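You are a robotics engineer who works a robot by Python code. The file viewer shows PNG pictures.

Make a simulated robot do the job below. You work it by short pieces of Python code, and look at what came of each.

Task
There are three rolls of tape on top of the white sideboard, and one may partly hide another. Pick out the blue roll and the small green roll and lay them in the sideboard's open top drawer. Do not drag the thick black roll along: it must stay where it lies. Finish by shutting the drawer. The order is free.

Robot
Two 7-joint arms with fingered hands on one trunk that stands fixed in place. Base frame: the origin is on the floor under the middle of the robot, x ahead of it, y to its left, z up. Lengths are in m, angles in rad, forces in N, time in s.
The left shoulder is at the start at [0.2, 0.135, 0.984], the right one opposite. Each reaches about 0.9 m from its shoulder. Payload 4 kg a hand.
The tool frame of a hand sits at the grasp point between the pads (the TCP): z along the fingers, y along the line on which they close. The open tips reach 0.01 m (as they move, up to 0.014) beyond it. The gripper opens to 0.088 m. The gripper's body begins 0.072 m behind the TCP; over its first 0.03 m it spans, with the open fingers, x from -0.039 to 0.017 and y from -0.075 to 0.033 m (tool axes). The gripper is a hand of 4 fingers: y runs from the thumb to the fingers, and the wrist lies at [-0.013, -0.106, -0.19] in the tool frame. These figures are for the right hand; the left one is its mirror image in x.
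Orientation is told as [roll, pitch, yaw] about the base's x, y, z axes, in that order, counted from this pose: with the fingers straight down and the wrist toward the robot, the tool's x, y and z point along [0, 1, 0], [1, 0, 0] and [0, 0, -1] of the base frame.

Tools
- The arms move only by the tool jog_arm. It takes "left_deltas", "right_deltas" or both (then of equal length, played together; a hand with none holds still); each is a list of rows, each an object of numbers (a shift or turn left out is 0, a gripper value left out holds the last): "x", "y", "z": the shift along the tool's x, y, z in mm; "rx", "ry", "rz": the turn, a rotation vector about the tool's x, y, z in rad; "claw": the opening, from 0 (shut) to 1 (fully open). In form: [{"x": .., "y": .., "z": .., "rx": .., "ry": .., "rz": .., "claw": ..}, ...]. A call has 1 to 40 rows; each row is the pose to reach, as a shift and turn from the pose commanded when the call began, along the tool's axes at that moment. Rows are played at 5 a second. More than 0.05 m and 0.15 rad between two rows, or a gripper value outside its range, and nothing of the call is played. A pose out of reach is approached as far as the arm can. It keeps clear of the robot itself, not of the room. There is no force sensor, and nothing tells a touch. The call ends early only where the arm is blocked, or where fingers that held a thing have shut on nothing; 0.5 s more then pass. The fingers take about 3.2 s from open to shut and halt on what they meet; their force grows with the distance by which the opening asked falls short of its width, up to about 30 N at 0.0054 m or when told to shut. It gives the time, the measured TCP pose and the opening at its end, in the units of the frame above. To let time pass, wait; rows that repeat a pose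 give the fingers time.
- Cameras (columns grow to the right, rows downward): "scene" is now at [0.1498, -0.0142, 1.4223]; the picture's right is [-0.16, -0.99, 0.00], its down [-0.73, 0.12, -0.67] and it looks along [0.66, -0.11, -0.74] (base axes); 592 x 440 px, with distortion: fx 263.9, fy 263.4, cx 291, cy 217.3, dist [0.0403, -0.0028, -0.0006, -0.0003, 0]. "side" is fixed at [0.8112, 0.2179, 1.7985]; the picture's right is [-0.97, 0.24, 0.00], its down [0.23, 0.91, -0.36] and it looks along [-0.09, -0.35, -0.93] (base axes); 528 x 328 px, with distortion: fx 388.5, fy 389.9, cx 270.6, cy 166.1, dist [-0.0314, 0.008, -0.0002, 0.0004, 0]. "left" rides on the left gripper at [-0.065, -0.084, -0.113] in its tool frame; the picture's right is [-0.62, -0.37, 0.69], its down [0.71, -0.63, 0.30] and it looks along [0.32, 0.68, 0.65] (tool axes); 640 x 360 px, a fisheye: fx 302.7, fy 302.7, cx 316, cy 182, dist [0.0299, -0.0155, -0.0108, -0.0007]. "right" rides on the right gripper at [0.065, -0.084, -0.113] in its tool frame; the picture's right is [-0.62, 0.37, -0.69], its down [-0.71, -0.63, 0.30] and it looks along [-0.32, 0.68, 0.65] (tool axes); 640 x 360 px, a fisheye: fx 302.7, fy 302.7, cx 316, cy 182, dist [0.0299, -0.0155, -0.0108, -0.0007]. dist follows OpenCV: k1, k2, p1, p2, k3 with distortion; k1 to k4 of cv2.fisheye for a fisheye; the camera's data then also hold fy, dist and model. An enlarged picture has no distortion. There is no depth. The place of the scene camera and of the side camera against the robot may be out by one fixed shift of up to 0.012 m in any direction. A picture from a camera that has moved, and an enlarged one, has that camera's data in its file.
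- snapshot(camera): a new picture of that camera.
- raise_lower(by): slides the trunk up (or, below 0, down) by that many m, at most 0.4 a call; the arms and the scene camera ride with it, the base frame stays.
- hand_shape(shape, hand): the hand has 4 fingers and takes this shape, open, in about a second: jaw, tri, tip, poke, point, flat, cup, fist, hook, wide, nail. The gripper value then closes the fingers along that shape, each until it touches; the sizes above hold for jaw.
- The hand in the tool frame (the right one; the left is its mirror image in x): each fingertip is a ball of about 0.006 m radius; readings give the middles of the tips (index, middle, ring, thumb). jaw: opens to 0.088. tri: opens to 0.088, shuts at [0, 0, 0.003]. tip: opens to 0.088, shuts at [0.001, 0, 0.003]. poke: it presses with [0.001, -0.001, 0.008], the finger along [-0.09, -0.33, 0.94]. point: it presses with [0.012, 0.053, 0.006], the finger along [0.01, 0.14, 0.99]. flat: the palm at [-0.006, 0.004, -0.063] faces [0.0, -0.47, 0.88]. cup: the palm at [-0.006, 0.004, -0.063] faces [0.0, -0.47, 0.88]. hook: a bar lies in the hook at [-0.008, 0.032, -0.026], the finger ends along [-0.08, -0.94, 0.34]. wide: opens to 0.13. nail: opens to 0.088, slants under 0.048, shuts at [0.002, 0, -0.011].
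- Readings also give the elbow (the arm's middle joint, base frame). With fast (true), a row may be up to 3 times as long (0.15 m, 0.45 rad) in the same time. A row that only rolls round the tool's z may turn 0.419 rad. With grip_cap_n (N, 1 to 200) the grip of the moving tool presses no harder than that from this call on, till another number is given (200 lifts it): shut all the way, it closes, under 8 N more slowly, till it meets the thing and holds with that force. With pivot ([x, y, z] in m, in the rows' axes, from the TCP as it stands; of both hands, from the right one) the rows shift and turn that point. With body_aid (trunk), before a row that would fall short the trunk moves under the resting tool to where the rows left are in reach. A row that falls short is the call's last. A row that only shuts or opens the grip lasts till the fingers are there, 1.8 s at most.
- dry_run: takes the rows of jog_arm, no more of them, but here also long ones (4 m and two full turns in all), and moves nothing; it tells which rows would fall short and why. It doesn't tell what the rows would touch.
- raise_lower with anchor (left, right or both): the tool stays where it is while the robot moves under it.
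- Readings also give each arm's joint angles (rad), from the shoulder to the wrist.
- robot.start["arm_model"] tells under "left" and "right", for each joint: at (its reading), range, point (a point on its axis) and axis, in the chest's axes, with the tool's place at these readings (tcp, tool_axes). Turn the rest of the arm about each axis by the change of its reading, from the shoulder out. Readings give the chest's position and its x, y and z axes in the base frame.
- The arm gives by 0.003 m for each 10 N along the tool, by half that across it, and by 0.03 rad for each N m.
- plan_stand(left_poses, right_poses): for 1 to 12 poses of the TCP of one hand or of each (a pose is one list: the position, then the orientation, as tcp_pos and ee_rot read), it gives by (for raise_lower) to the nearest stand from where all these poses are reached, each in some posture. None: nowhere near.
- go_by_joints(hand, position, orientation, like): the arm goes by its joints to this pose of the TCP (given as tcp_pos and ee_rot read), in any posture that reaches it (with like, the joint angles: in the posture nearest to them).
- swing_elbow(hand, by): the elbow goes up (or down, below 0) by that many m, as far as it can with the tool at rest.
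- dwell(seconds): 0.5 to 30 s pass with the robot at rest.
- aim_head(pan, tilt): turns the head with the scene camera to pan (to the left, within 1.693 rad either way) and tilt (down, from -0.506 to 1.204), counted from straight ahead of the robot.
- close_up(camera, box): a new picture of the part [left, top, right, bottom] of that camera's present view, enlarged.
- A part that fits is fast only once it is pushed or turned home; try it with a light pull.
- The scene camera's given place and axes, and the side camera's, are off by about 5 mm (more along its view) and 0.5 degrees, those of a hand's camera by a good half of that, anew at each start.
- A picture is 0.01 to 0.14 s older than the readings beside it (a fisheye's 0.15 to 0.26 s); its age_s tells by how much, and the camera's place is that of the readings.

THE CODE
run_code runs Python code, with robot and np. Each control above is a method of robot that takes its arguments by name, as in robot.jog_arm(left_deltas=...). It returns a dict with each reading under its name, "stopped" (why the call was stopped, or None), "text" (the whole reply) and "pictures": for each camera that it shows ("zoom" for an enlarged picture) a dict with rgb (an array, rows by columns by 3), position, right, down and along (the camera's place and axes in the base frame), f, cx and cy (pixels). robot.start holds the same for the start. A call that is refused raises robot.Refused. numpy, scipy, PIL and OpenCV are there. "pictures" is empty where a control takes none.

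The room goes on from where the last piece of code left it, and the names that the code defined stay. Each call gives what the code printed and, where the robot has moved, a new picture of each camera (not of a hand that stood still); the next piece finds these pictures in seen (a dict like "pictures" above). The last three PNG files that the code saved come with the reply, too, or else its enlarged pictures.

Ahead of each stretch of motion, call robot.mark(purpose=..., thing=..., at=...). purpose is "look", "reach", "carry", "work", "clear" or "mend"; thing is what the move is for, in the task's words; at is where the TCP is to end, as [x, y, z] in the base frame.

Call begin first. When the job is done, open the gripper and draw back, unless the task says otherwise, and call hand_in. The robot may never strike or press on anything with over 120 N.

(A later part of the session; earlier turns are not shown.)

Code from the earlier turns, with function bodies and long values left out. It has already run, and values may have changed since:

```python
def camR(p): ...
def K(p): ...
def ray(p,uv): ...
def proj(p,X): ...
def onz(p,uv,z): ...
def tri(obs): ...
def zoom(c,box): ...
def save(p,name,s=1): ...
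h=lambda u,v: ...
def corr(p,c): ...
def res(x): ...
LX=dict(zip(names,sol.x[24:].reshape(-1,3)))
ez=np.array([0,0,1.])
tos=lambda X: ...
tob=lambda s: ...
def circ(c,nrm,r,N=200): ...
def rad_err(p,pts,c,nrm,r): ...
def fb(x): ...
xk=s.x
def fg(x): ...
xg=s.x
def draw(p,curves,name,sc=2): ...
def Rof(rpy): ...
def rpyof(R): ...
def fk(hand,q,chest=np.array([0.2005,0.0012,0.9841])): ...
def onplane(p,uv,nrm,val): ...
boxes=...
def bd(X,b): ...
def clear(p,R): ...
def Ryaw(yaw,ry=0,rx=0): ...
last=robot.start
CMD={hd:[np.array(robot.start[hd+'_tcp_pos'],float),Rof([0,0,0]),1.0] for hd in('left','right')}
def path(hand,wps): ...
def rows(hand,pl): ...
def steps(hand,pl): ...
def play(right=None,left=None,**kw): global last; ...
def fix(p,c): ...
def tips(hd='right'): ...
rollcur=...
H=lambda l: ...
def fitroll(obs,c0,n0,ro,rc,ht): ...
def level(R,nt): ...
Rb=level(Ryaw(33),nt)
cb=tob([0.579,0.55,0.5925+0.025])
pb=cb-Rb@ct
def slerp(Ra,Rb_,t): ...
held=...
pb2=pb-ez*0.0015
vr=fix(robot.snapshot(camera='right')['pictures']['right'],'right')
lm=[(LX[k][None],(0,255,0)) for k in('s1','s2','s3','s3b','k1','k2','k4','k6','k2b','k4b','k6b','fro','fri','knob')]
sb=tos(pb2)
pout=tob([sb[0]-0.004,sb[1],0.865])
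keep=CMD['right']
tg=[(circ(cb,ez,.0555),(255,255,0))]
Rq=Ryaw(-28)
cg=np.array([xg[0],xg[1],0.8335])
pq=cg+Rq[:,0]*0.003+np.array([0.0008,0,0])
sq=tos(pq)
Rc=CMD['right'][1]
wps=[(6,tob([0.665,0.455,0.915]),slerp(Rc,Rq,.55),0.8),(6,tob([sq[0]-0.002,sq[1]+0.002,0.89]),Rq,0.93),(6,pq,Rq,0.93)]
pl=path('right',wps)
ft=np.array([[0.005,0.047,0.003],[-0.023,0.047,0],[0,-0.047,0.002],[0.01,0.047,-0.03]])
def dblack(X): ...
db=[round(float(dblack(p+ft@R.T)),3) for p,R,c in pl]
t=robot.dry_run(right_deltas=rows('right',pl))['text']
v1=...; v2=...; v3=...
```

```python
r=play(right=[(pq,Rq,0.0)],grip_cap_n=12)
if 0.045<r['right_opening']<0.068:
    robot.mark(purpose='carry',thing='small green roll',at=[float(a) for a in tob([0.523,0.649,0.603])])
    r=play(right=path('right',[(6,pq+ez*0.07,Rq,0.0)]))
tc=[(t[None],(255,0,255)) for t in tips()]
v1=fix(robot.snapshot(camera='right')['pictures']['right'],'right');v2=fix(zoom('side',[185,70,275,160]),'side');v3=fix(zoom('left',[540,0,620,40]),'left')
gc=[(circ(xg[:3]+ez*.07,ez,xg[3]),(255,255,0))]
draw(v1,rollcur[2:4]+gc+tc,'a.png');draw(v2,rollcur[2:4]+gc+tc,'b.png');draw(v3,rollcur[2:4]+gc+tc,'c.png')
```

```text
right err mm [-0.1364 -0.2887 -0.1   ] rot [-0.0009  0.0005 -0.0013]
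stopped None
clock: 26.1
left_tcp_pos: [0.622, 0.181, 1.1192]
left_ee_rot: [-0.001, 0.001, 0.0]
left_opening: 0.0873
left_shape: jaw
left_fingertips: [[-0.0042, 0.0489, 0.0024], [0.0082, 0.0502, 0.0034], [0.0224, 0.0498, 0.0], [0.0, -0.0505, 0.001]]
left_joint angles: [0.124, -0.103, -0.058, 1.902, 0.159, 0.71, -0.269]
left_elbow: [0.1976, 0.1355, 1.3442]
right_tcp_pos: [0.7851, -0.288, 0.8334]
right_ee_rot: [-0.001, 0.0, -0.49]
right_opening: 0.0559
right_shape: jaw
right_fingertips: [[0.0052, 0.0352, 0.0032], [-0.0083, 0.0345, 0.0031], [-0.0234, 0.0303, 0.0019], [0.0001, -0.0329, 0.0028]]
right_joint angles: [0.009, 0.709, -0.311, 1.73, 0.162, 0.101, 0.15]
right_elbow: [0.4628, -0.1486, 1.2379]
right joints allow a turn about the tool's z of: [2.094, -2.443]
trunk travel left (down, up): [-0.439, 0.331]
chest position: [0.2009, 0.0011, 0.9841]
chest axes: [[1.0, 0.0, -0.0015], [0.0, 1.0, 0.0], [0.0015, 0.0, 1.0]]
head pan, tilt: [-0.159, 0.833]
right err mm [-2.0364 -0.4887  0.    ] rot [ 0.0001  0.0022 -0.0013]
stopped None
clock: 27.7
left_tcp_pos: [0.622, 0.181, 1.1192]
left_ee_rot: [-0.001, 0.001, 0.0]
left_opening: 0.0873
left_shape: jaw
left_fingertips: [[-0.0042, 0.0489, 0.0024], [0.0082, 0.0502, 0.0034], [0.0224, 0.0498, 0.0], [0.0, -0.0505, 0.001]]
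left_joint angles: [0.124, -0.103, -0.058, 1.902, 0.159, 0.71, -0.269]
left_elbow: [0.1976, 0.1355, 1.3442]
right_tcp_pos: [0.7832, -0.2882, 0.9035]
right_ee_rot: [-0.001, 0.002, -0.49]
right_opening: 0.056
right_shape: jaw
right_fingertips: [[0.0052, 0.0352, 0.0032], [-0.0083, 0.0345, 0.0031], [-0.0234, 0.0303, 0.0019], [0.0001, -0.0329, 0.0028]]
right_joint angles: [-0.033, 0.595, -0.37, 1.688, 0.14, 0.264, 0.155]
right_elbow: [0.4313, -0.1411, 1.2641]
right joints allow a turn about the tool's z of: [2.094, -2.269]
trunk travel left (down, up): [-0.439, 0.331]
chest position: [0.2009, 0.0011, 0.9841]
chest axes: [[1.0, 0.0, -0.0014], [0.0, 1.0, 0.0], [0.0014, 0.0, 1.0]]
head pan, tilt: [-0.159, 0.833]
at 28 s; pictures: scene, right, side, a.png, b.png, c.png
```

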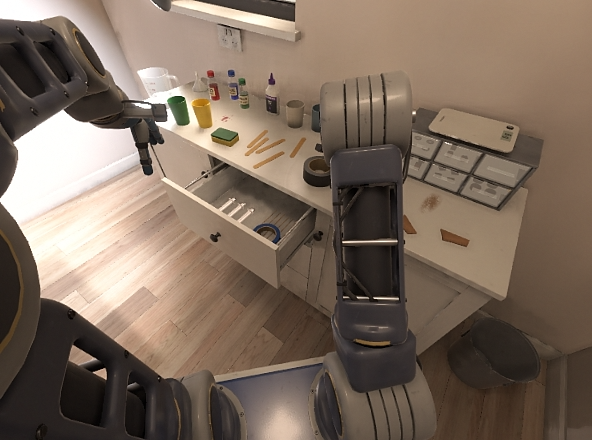

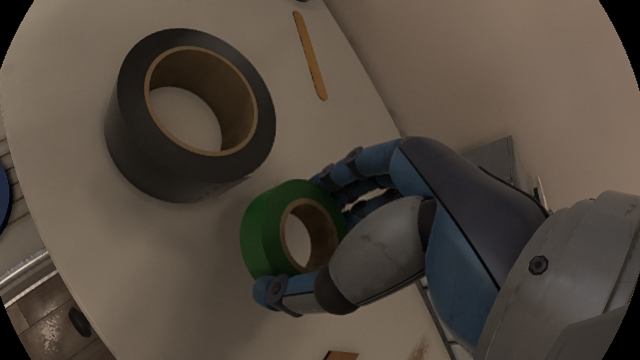

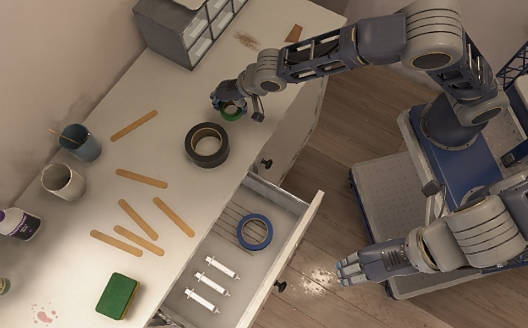

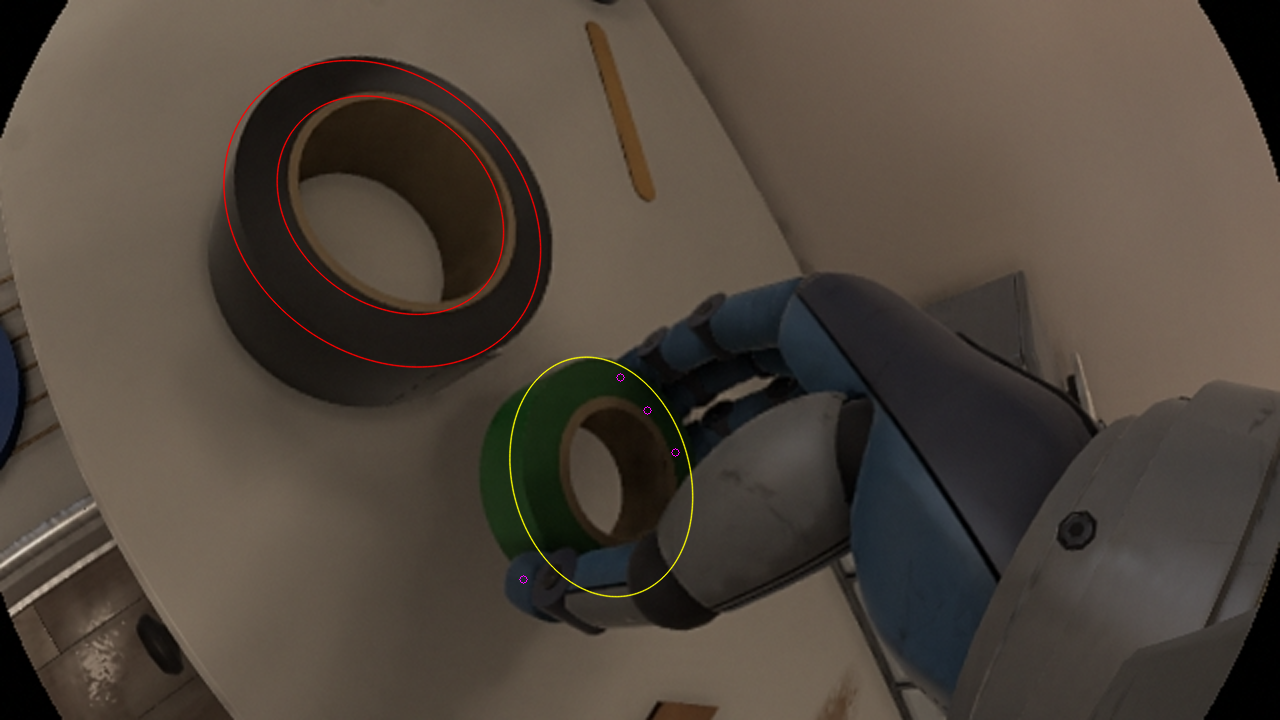

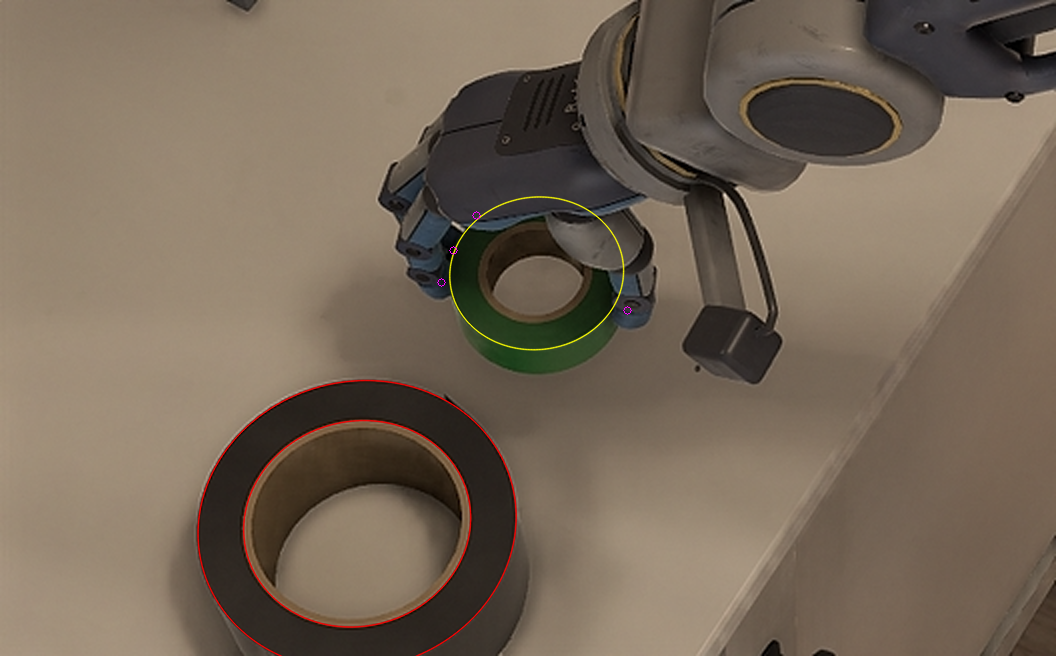

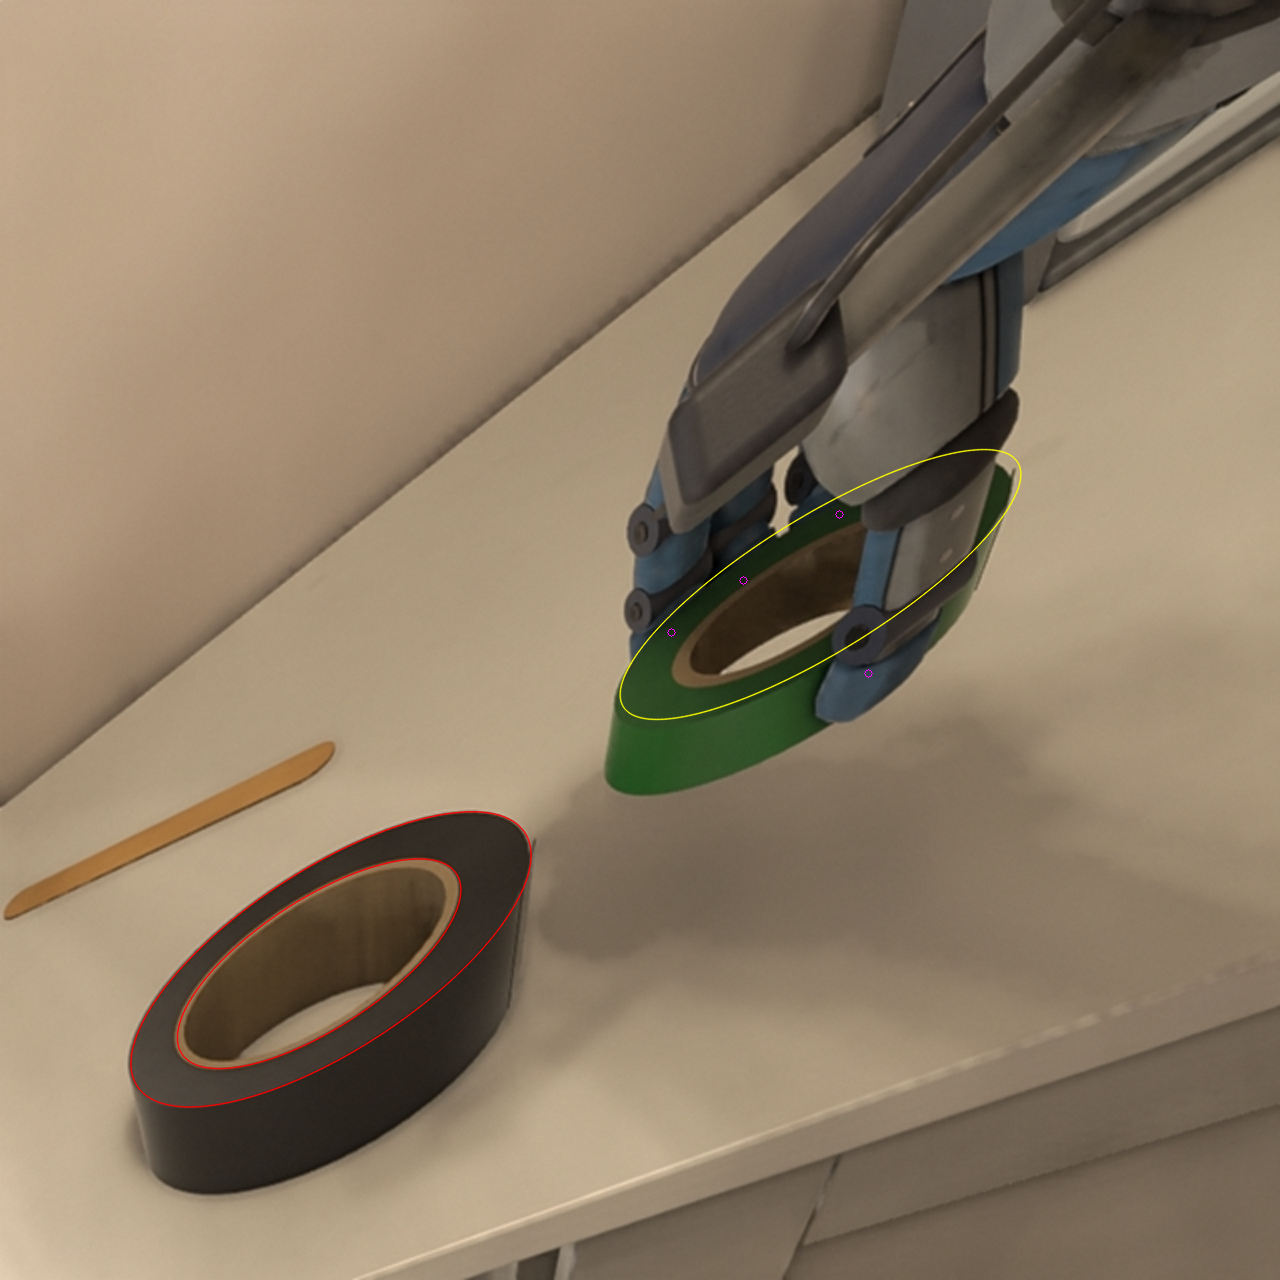

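```python
Rgr=Ryaw(71);sg=np.array([0.523,0.650,0.602]);pgr=tob(sg)
print(clear(pgr,Rgr)[:5])
wps=[(8,tob([0.63,0.51,0.915]),slerp(Rq,Rgr,.52),0),(7,tob([sg[0]+0.006,sg[1]-0.008,0.865]),slerp(Rq,Rgr,.96),0),(3,tob([sg[0]+0.002,sg[1],0.80]),Rgr,0),(5,tob([sg[0]+0.001,sg[1],0.715]),Rgr,0)]
pl=path('right',wps);print(steps('right',pl))
cl=[]
for p,R,c in pl:
    ring=np.vstack([circ(p+R@[-.004,0,k],ez,.042,40) for k in(-.03,0,.013)]);sr=tos(ring)
    cl.append(min(min(bd(q,b) for q in sr for b in boxes.values()),clear(p,R)[0][0],dblack(ring)+.008))
print(np.round(cl,3))
t=robot.dry_run(right_deltas=rows('right',pl+[(pgr,Rgr,0)]))['text'];print(t)
if 'every row is in reach' in t and steps('right',pl)[1]<0.15 and min(cl)>0.012:
    r=play(right=pl)
    tc=[(t[None],(255,0,255)) for t in tips()]
    tg=[(circ(pgr+Rgr@[-.004,0.001,0.013],ez,.031),(255,255,0))]
    v1=fix(robot.snapshot(camera='right')['pictures']['right'],'right');v2=fix(zoom('side',[170,150,340,320]),'side')
    draw(v1,lm+tg+tc,'a.png');draw(v2,lm+tg+tc,'b.png')
```

```text
[(0.009, ('cam', 'infront')), (0.014, ('wrist', 'top')), (0.016, ('kn', 'infront')), (0.018, ('cam', 'front')), (0.024, ('palm', 'infront'))]
(np.float64(0.033861654412115194), 0.14907413075110162)
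[0.023 0.024 0.026 0.028 0.03  0.033 0.046 0.064 0.081 0.077 0.076 0.078 0.081 0.075 0.062 0.046 0.027 0.023 0.022 0.022 0.018 0.009 0.009]
every row is in reach
right fingertips at the last pose, as now bent (base frame): [[0.835, 0.124, 0.599], [0.848, 0.12, 0.599], [0.86, 0.11, 0.601], [0.818, 0.058, 0.599]]
at 28 s; pictures: scene, side
```

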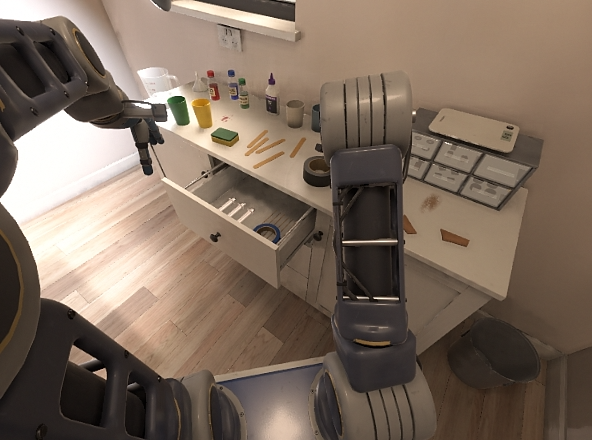

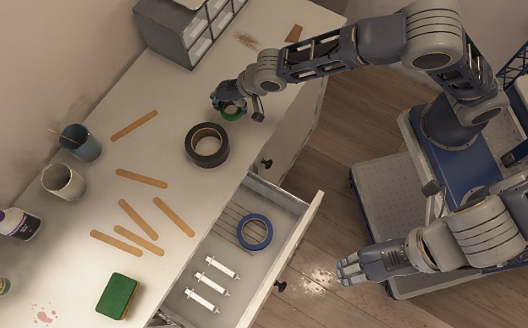

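```python
r=play(right=pl)
tc=[(t[None],(255,0,255)) for t in tips()]
tg=[(circ(pgr+Rgr@[-.004,0.001,0.013],ez,.031),(255,255,0))]
v1=fix(robot.snapshot(camera='right')['pictures']['right'],'right');v2=fix(zoom('side',[170,150,340,320]),'side')
draw(v1,lm+tg+tc,'a.png');draw(v2,lm+tg+tc,'b.png')
T,R,pts,axs=fk('right',last['right_joint angles']);print(tos(pts[5]),tos(axs[5]),tos(pts[3]),tos(pts[4]))
```

```text
right err mm [-1.7434  1.0045 -0.2   ] rot [0.0025 0.0012 0.0028]
stopped None
clock: 32.7
left_tcp_pos: [0.622, 0.1812, 1.1191]
left_ee_rot: [-0.001, 0.001, 0.0]
left_opening: 0.0873
left_shape: jaw
left_fingertips: [[-0.0042, 0.0489, 0.0024], [0.0082, 0.0502, 0.0034], [0.0224, 0.0498, 0.0], [0.0, -0.0505, 0.001]]
left_joint angles: [0.124, -0.103, -0.058, 1.904, 0.159, 0.71, -0.269]
left_elbow: [0.1959, 0.1368, 1.3482]
right_tcp_pos: [0.8284, 0.0901, 0.7148]
right_ee_rot: [0.002, -0.002, 1.242]
right_opening: 0.0561
right_shape: jaw
right_fingertips: [[0.0052, 0.0352, 0.0032], [-0.0083, 0.0345, 0.0031], [-0.0234, 0.0303, 0.0019], [0.0001, -0.0329, 0.0028]]
right_joint angles: [0.106, 1.29, 0.653, 1.082, -0.037, 0.583, -1.194]
right_elbow: [0.555, -0.151, 1.0574]
right joints allow a turn about the tool's z of: [2.618, -0.524]
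trunk travel left (down, up): [-0.439, 0.331]
chest position: [0.2014, -0.0007, 0.984]
chest axes: [[1.0, 0.0, -0.0016], [0.0, 1.0, -0.0001], [0.0016, 0.0001, 1.0]]
head pan, tilt: [-0.159, 0.833]
[0.5781 0.5588 0.9055] [-0.6581  0.5023  0.5609] [0.4972 0.2866 1.0566] [0.5422 0.3799 1.0235]
at 33 s; pictures: scene, right, side, a.png, b.png
```

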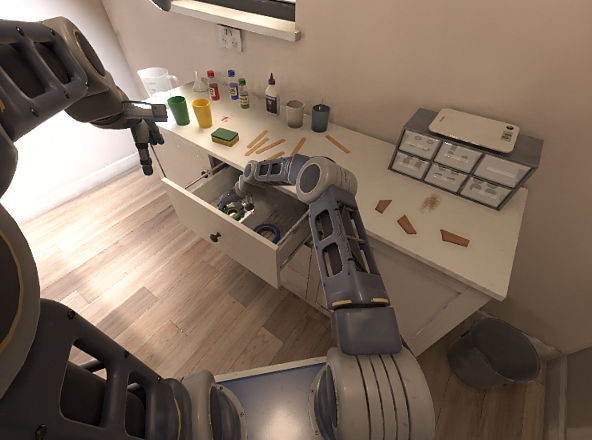

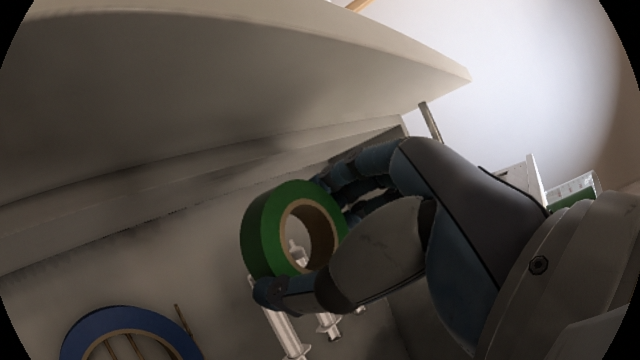

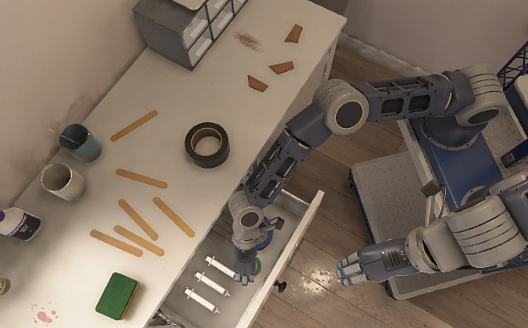

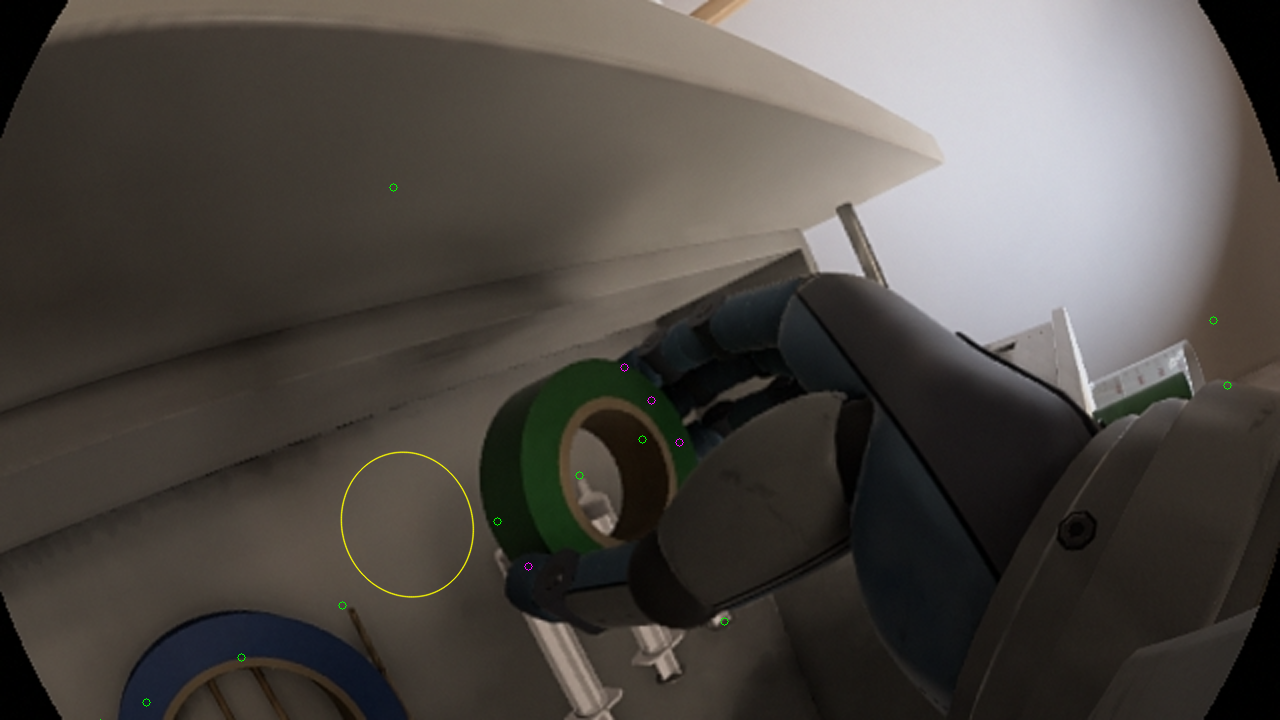

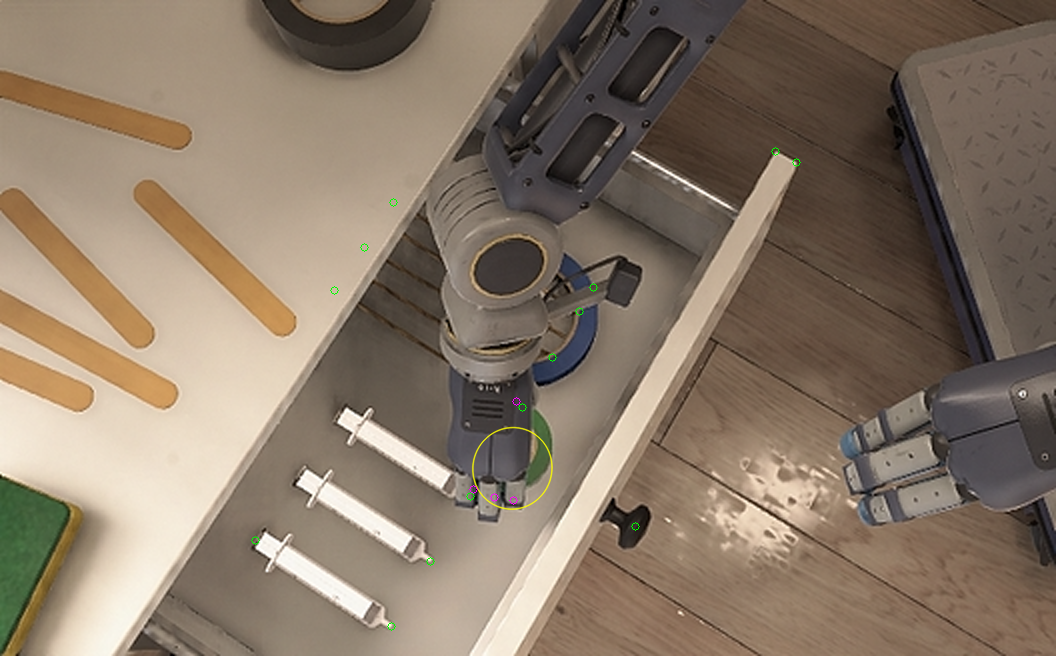

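```python
we=tos(onz(v2,H([(428,192),(450,163)]),0.895));ce=tos(onz(v2,H([(642,270),(628,305)]),0.838));print(we,ce)
if we[:,0].max()<0.642 and ce[:,0].min()>0.478:
    pl=path('right',[(6,pgr+ez*0.018,Rgr,0),(4,pgr,Rgr,0)])
    r=play(right=pl)
    tc=[(t[None],(255,0,255)) for t in tips()]
    v1=fix(robot.snapshot(camera='right')['pictures']['right'],'right');v2=fix(zoom('side',[190,180,330,310]),'side')
    draw(v1,lm+tg+tc,'a.png');draw(v2,lm+tg+tc,'b.png')
```

```text
[[0.6313 0.557  0.895 ]
 [0.6297 0.534  0.895 ]] [[0.4965 0.5186 0.838 ]
 [0.4927 0.5431 0.838 ]]
right err mm [-0.4363 -0.3026  0.    ] rot [ 0.0032 -0.      0.0028]
stopped None
clock: 34.8
left_tcp_pos: [0.622, 0.1812, 1.1192]
left_ee_rot: [-0.001, 0.001, 0.0]
left_opening: 0.0873
left_shape: jaw
left_fingertips: [[-0.0042, 0.0489, 0.0024], [0.0082, 0.0502, 0.0034], [0.0224, 0.0498, 0.0], [0.0, -0.0505, 0.001]]
left_joint angles: [0.124, -0.103, -0.058, 1.904, 0.159, 0.71, -0.269]
left_elbow: [0.1959, 0.1368, 1.3482]
right_tcp_pos: [0.829, 0.0895, 0.602]
right_ee_rot: [0.001, -0.003, 1.242]
right_opening: 0.0561
right_shape: jaw
right_fingertips: [[0.0052, 0.0352, 0.0032], [-0.0083, 0.0345, 0.0031], [-0.0234, 0.0303, 0.0019], [0.0001, -0.0329, 0.0028]]
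right_joint angles: [0.068, 1.546, 0.663, 0.887, -0.063, 0.548, -1.299]
right_elbow: [0.5643, -0.139, 0.9652]
right joints allow a turn about the tool's z of: [2.269, -0.349]
trunk travel left (down, up): [-0.439, 0.331]
chest position: [0.2014, -0.0007, 0.984]
chest axes: [[1.0, 0.0, -0.0016], [0.0, 1.0, -0.0001], [0.0016, 0.0001, 1.0]]
head pan, tilt: [-0.159, 0.833]
at 35 s; pictures: scene, right, side, a.png, b.png
```

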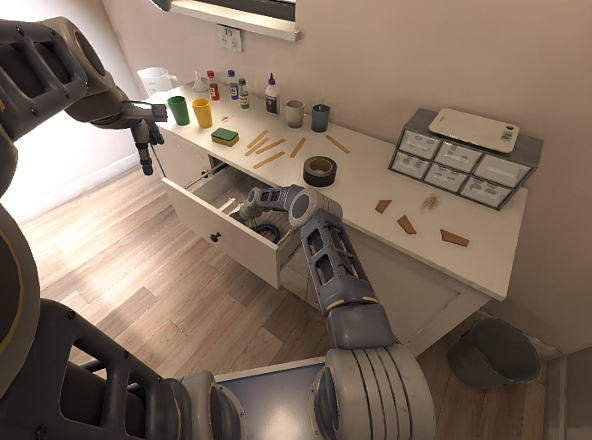

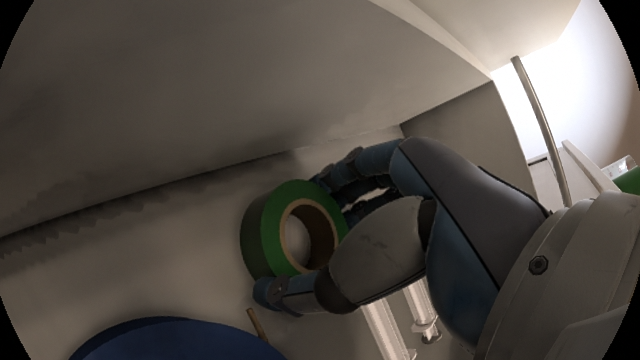

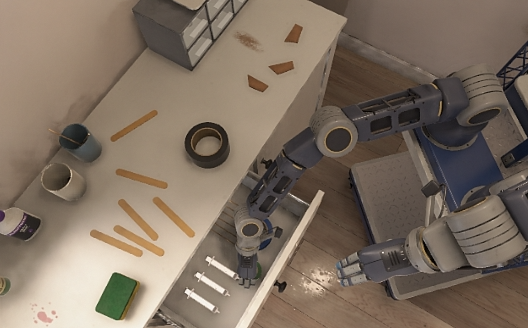

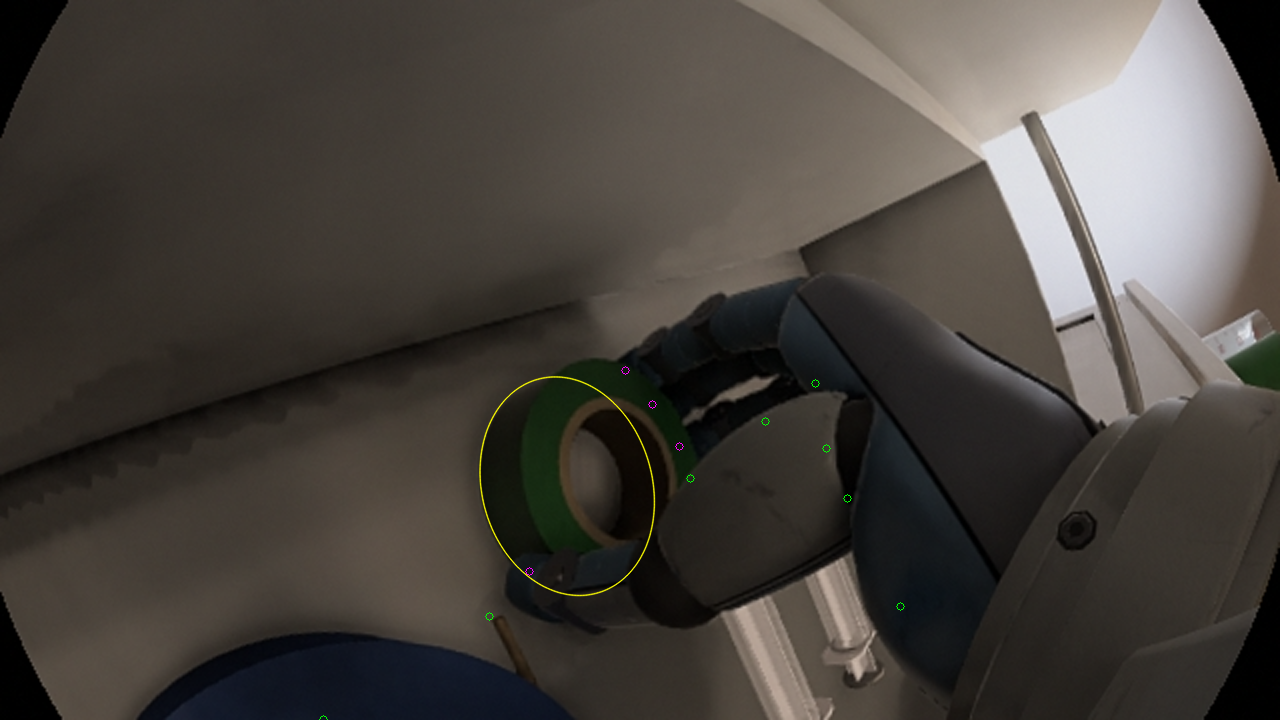

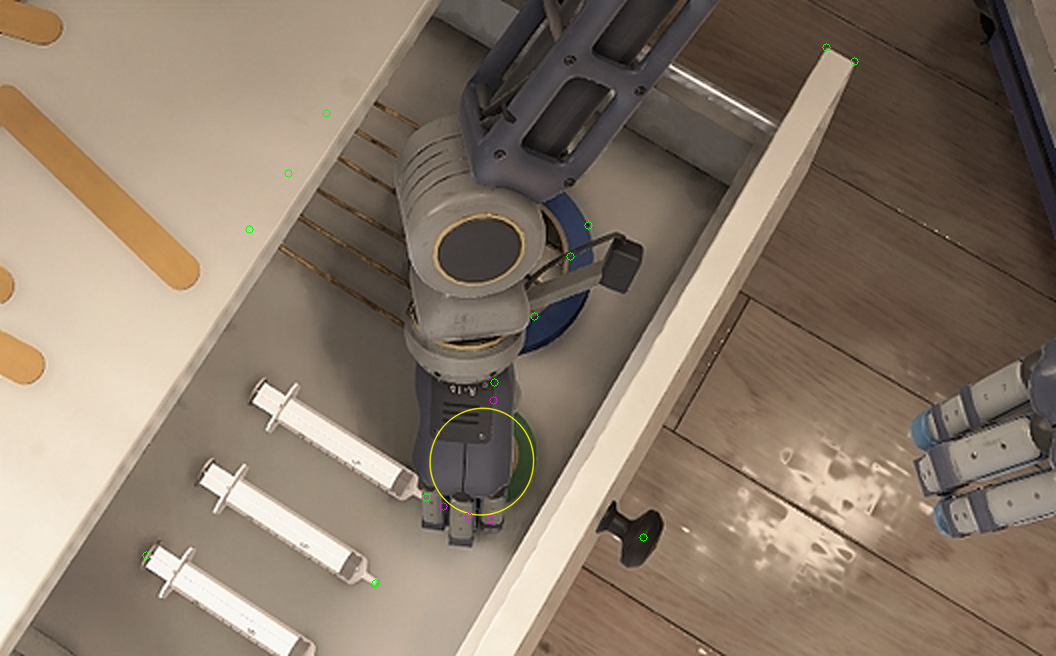

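```python
pout=tob([sg[0]+0.004,sg[1],0.865])
robot.mark(purpose='clear',thing='small green roll',at=[float(a) for a in pout])
pl=[(pgr,Rgr,0.85)]
keep=CMD['right'];CMD['right']=[pgr,Rgr,0.85]
pl+=path('right',[(3,pgr+ez*0.03,Rgr,0.85),(9,pout,Rgr,0.85)]);CMD['right']=keep
r=play(right=pl)
v1=fix(robot.snapshot(camera='right')['pictures']['right'],'right');v2=fix(zoom('side',[190,180,330,310]),'side')
draw(v1,lm+tg,'a.png');draw(v2,lm+tg,'b.png')
```

```text
right err mm [-1.6647 -0.6741  0.4   ] rot [ 0.0012 -0.0025  0.0008]
stopped None
clock: 38.6
left_tcp_pos: [0.622, 0.1812, 1.1191]
left_ee_rot: [-0.001, 0.001, 0.0]
left_opening: 0.0873
left_shape: jaw
left_fingertips: [[-0.0042, 0.0489, 0.0024], [0.0082, 0.0502, 0.0034], [0.0224, 0.0498, 0.0], [0.0, -0.0505, 0.001]]
left_joint angles: [0.124, -0.103, -0.058, 1.904, 0.159, 0.71, -0.269]
left_elbow: [0.1959, 0.1368, 1.3482]
right_tcp_pos: [0.8306, 0.0863, 0.8654]
right_ee_rot: [-0.002, -0.002, 1.24]
right_opening: 0.077
right_shape: jaw
right_fingertips: [[0.0048, 0.0426, 0.004], [-0.009, 0.0443, 0.0029], [-0.0226, 0.0435, 0.0006], [0.0002, -0.0437, 0.003]]
right_joint angles: [0.117, 1.042, 0.672, 1.075, -0.009, 0.791, -1.075]
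right_elbow: [0.5262, -0.1494, 1.1404]
right joints allow a turn about the tool's z of: [1.745, -0.524]
trunk travel left (down, up): [-0.439, 0.331]
chest position: [0.2013, -0.0007, 0.984]
chest axes: [[1.0, 0.0, -0.0016], [0.0, 1.0, -0.0001], [0.0016, 0.0001, 1.0]]
head pan, tilt: [-0.159, 0.833]
at 39 s; pictures: scene, right, side, a.png, b.png
```

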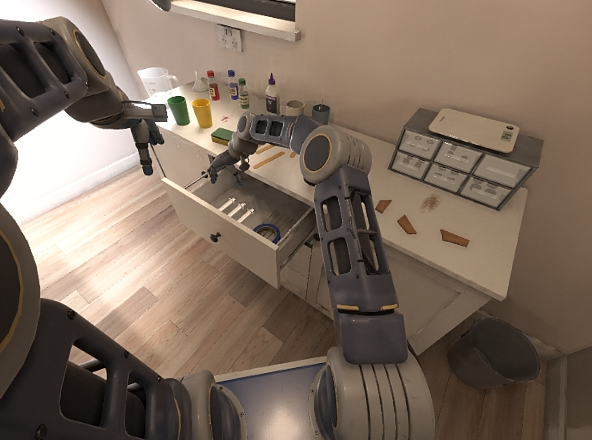

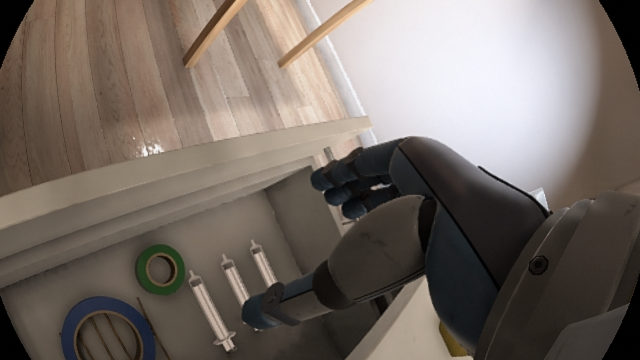

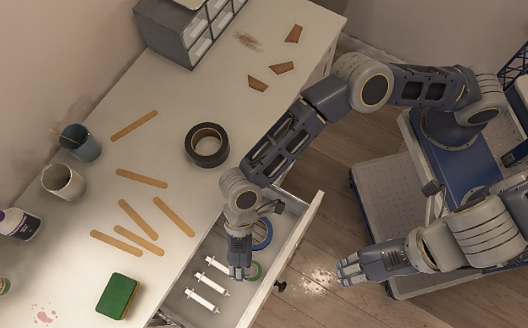

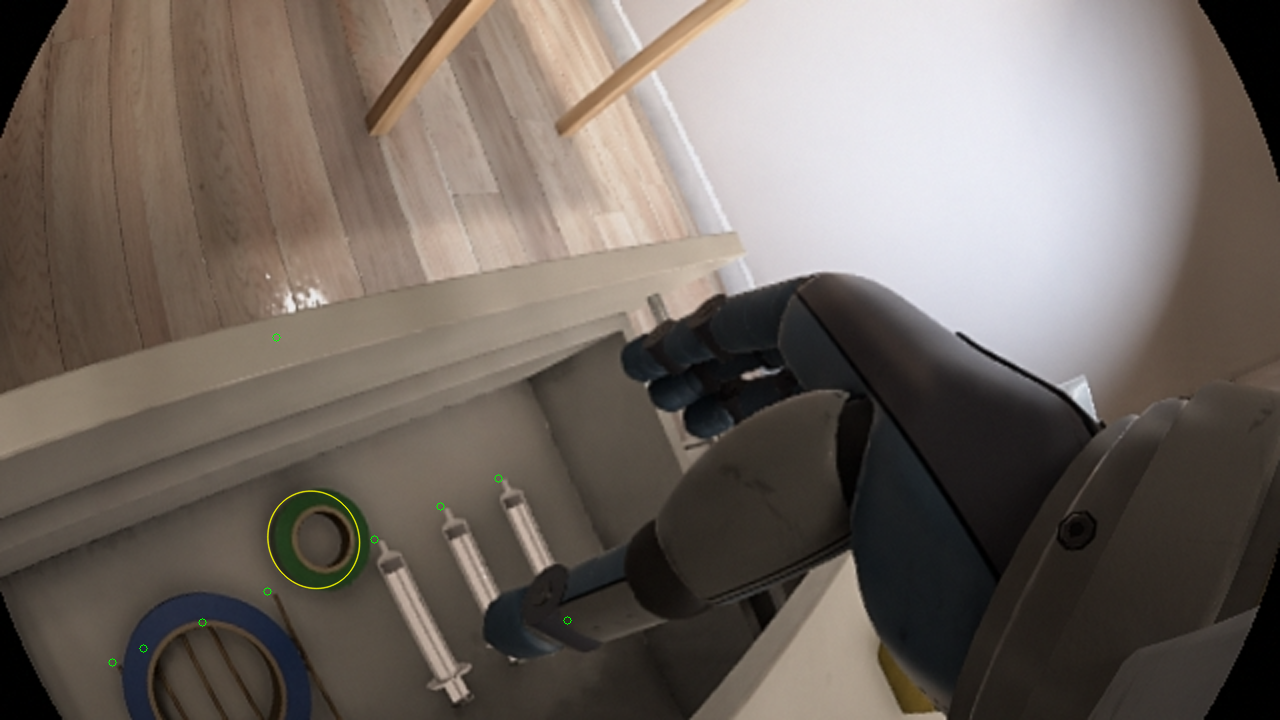

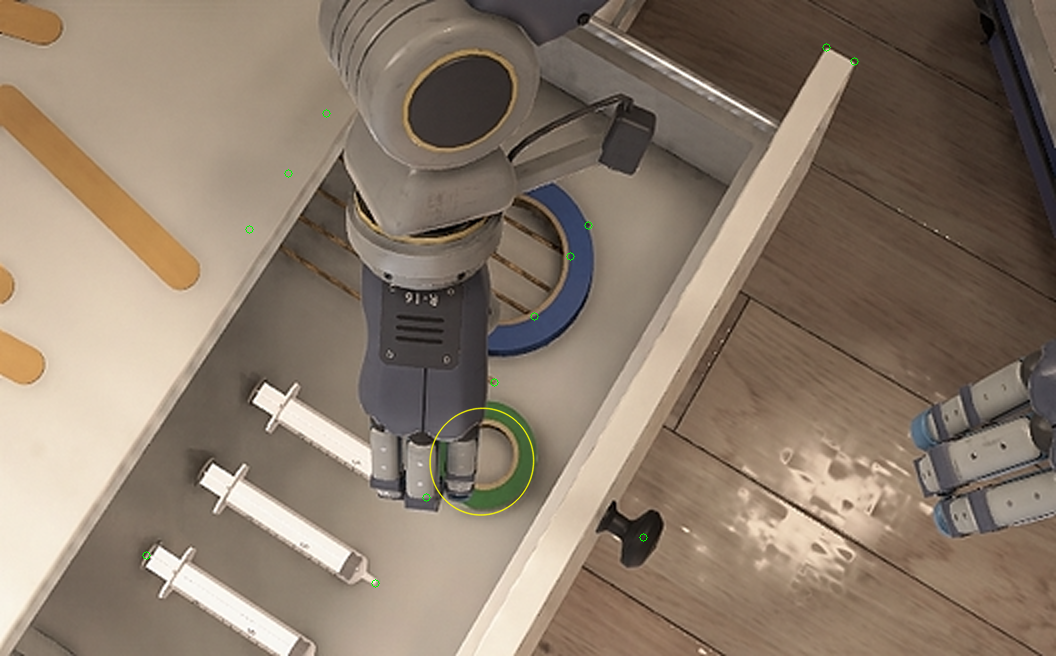

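```python
print('legs',onz(v1,H([(375,135),(563,135)]),0))
vl=fix(robot.snapshot(camera='left')['pictures']['left'],'left');print(onz(vl,[(186,340)],0))
Rl=Rof([0,np.radians(-55),np.radians(-45)]);print(tos(Rl.T))
tipl=np.array(last['left_fingertips']);off=tos(tipl@Rl.T);print(off)
fw=off[:,0].max()+0.006
sl=np.array([0.4458-fw-0.025,0.6475-0.008,0.74-off[1,2]]);print(sl,fw)
Rl0=CMD['left'][1]
pll=path('left',[(11,tob([sl[0]-0.03,sl[1]-0.008,0.79]),slerp(Rl0,Rl,.85),1.0),(5,tob(sl),Rl,1.0)])
plr=path('right',[(16,np.array([0.56,-0.24,1.07]),Ryaw(5),1.0)])
print(steps('left',pll),steps('right',plr))
for p,R,c in pll: print(tos(p+tipl@R.T)[:,0].max().round(3),tos(p),p+R@[0.013,-0.106,-0.19])
pe=tob([0.667-fw,sl[1],sl[2]])
print(robot.dry_run(left_deltas=rows('left',pll+[(pe,Rl,1.0)]),right_deltas=rows('right',plr+plr[-1:]))['text'])
```

```text
legs [[0.7369 0.9752 0.    ]
 [1.1497 1.3979 0.    ]]
[[1.7616 2.829  0.    ]]
[[-0.      1.      0.    ]
 [ 0.5736 -0.      0.8192]
 [ 0.8192 -0.     -0.5736]]
[[ 0.03   -0.0042  0.0387]
 [ 0.0316  0.0082  0.0392]
 [ 0.0286  0.0224  0.0408]
 [-0.0281  0.     -0.0419]]
[0.3832 0.6395 0.7008] 0.03757865405540508
(np.float64(0.041486321006782415), 0.12979469544417999) (np.float64(0.04404729760407347), 0.10742978784492442)
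0.35 [0.3124 0.569  1.1132] [0.5146 0.1969 1.3015]
0.353 [0.314  0.5725 1.0969] [0.5112 0.2051 1.2802]
0.357 [0.3166 0.5779 1.0719] [0.5069 0.2178 1.247 ]
0.361 [0.3199 0.5847 1.0402] [0.5032 0.234  1.2037]
0.366 [0.3238 0.5923 1.0038] [0.5013 0.2525 1.1525]
0.371 [0.3283 0.6004 0.9644] [0.5022 0.2722 1.0958]
0.375 [0.3331 0.6085 0.924 ] [0.5063 0.2915 1.0367]
0.378 [0.3381 0.6161 0.8845] [0.5133 0.3091 0.9783]
0.382 [0.3432 0.6228 0.8477] [0.5225 0.3237 0.9241]
0.385 [0.3483 0.6281 0.8156] [0.5323 0.3345 0.8773]
0.389 [0.3532 0.6315 0.79  ] [0.5408 0.3407 0.8413]
0.394 [0.3594 0.6338 0.7669] [0.5495 0.3433 0.81  ]
0.401 [0.3672 0.636  0.743 ] [0.5595 0.3444 0.7782]
0.407 [0.3749 0.6378 0.7218] [0.5692 0.3443 0.7503]
0.413 [0.3809 0.639  0.7066] [0.5765 0.3438 0.7305]
0.415 [0.3832 0.6395 0.7008] [0.5793 0.3435 0.723 ]
every row is in reach
left fingertips at the last pose, as now bent (base frame): [[0.913, -0.017, 0.74], [0.924, -0.008, 0.741], [0.932, 0.004, 0.742], [0.876, 0.028, 0.66]]
right fingertips at the last pose, as now bent (base frame): [[0.601, -0.232, 1.066], [0.604, -0.246, 1.067], [0.605, -0.26, 1.069], [0.515, -0.244, 1.067]]
at 39 s; pictures: scene, side
```

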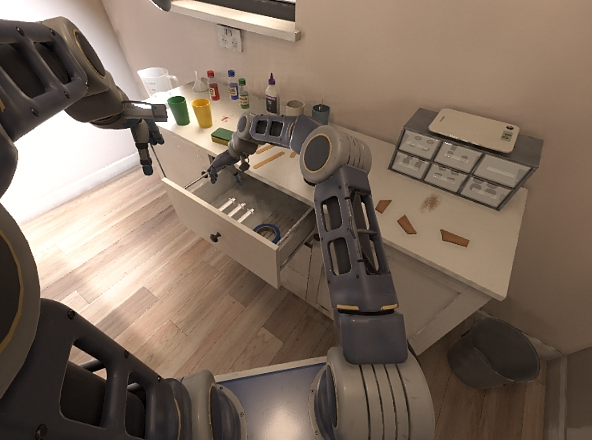

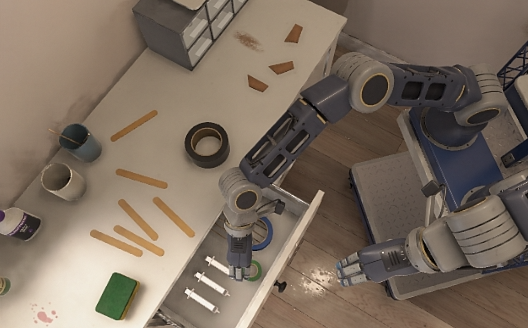

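```python
robot.mark(purpose='reach',thing='top drawer',at=[float(a) for a in tob(sl)])
r=play(right=plr,left=pll)
tc=[(t[None],(255,0,255)) for t in tips('left')]
v1=fix(robot.snapshot(camera='left')['pictures']['left'],'left');v2=fix(zoom('side',[200,170,400,328]),'side');v3=fix(zoom('scene',[130,140,340,300]),'scene')
draw(v1,lm[-3:]+tc,'a.png');draw(v2,lm[-3:]+tc,'b.png');draw(v3,lm[-3:]+tc,'c.png')
```

```text
right err mm [-0.1 -0.4 -0.4] rot [0.003  0.0003 0.0007]
left err mm [-0.2732 -0.0164 -0.0287] rot [0.001  0.0018 0.0026]
stopped None
clock: 42.9
left_tcp_pos: [0.7229, 0.1812, 0.7008]
left_ee_rot: [-0.001, -0.958, -0.782]
left_opening: 0.0877
left_shape: jaw
left_fingertips: [[-0.0042, 0.0489, 0.0024], [0.0082, 0.0502, 0.0034], [0.0224, 0.0498, 0.0], [0.0, -0.0505, 0.001]]
left_joint angles: [0.391, 1.33, -0.134, 1.707, 1.953, 1.688, -2.995]
left_elbow: [0.5312, 0.2773, 1.0351]
right_tcp_pos: [0.5599, -0.2404, 1.0696]
right_ee_rot: [0.003, 0.0, 0.088]
right_opening: 0.0858
right_shape: jaw
right_fingertips: [[0.0045, 0.0492, 0.0021], [-0.0088, 0.0486, 0.0046], [-0.0222, 0.0504, -0.001], [0.0004, -0.0514, 0.0016]]
right_joint angles: [1.175, -0.218, 0.6, 2.129, 0.738, 0.78, -1.07]
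right_elbow: [0.2021, -0.0811, 1.3412]
left joints allow a turn about the tool's z of: [0.175, -1.571]
right joints allow a turn about the tool's z of: [2.269, -2.967]
trunk travel left (down, up): [-0.439, 0.331]
chest position: [0.2012, -0.0006, 0.9841]
chest axes: [[1.0, 0.0, -0.0014], [0.0, 1.0, -0.0002], [0.0014, 0.0002, 1.0]]
head pan, tilt: [-0.159, 0.833]
at 43 s; pictures: scene, right, left, side, a.png, b.png, c.png
```

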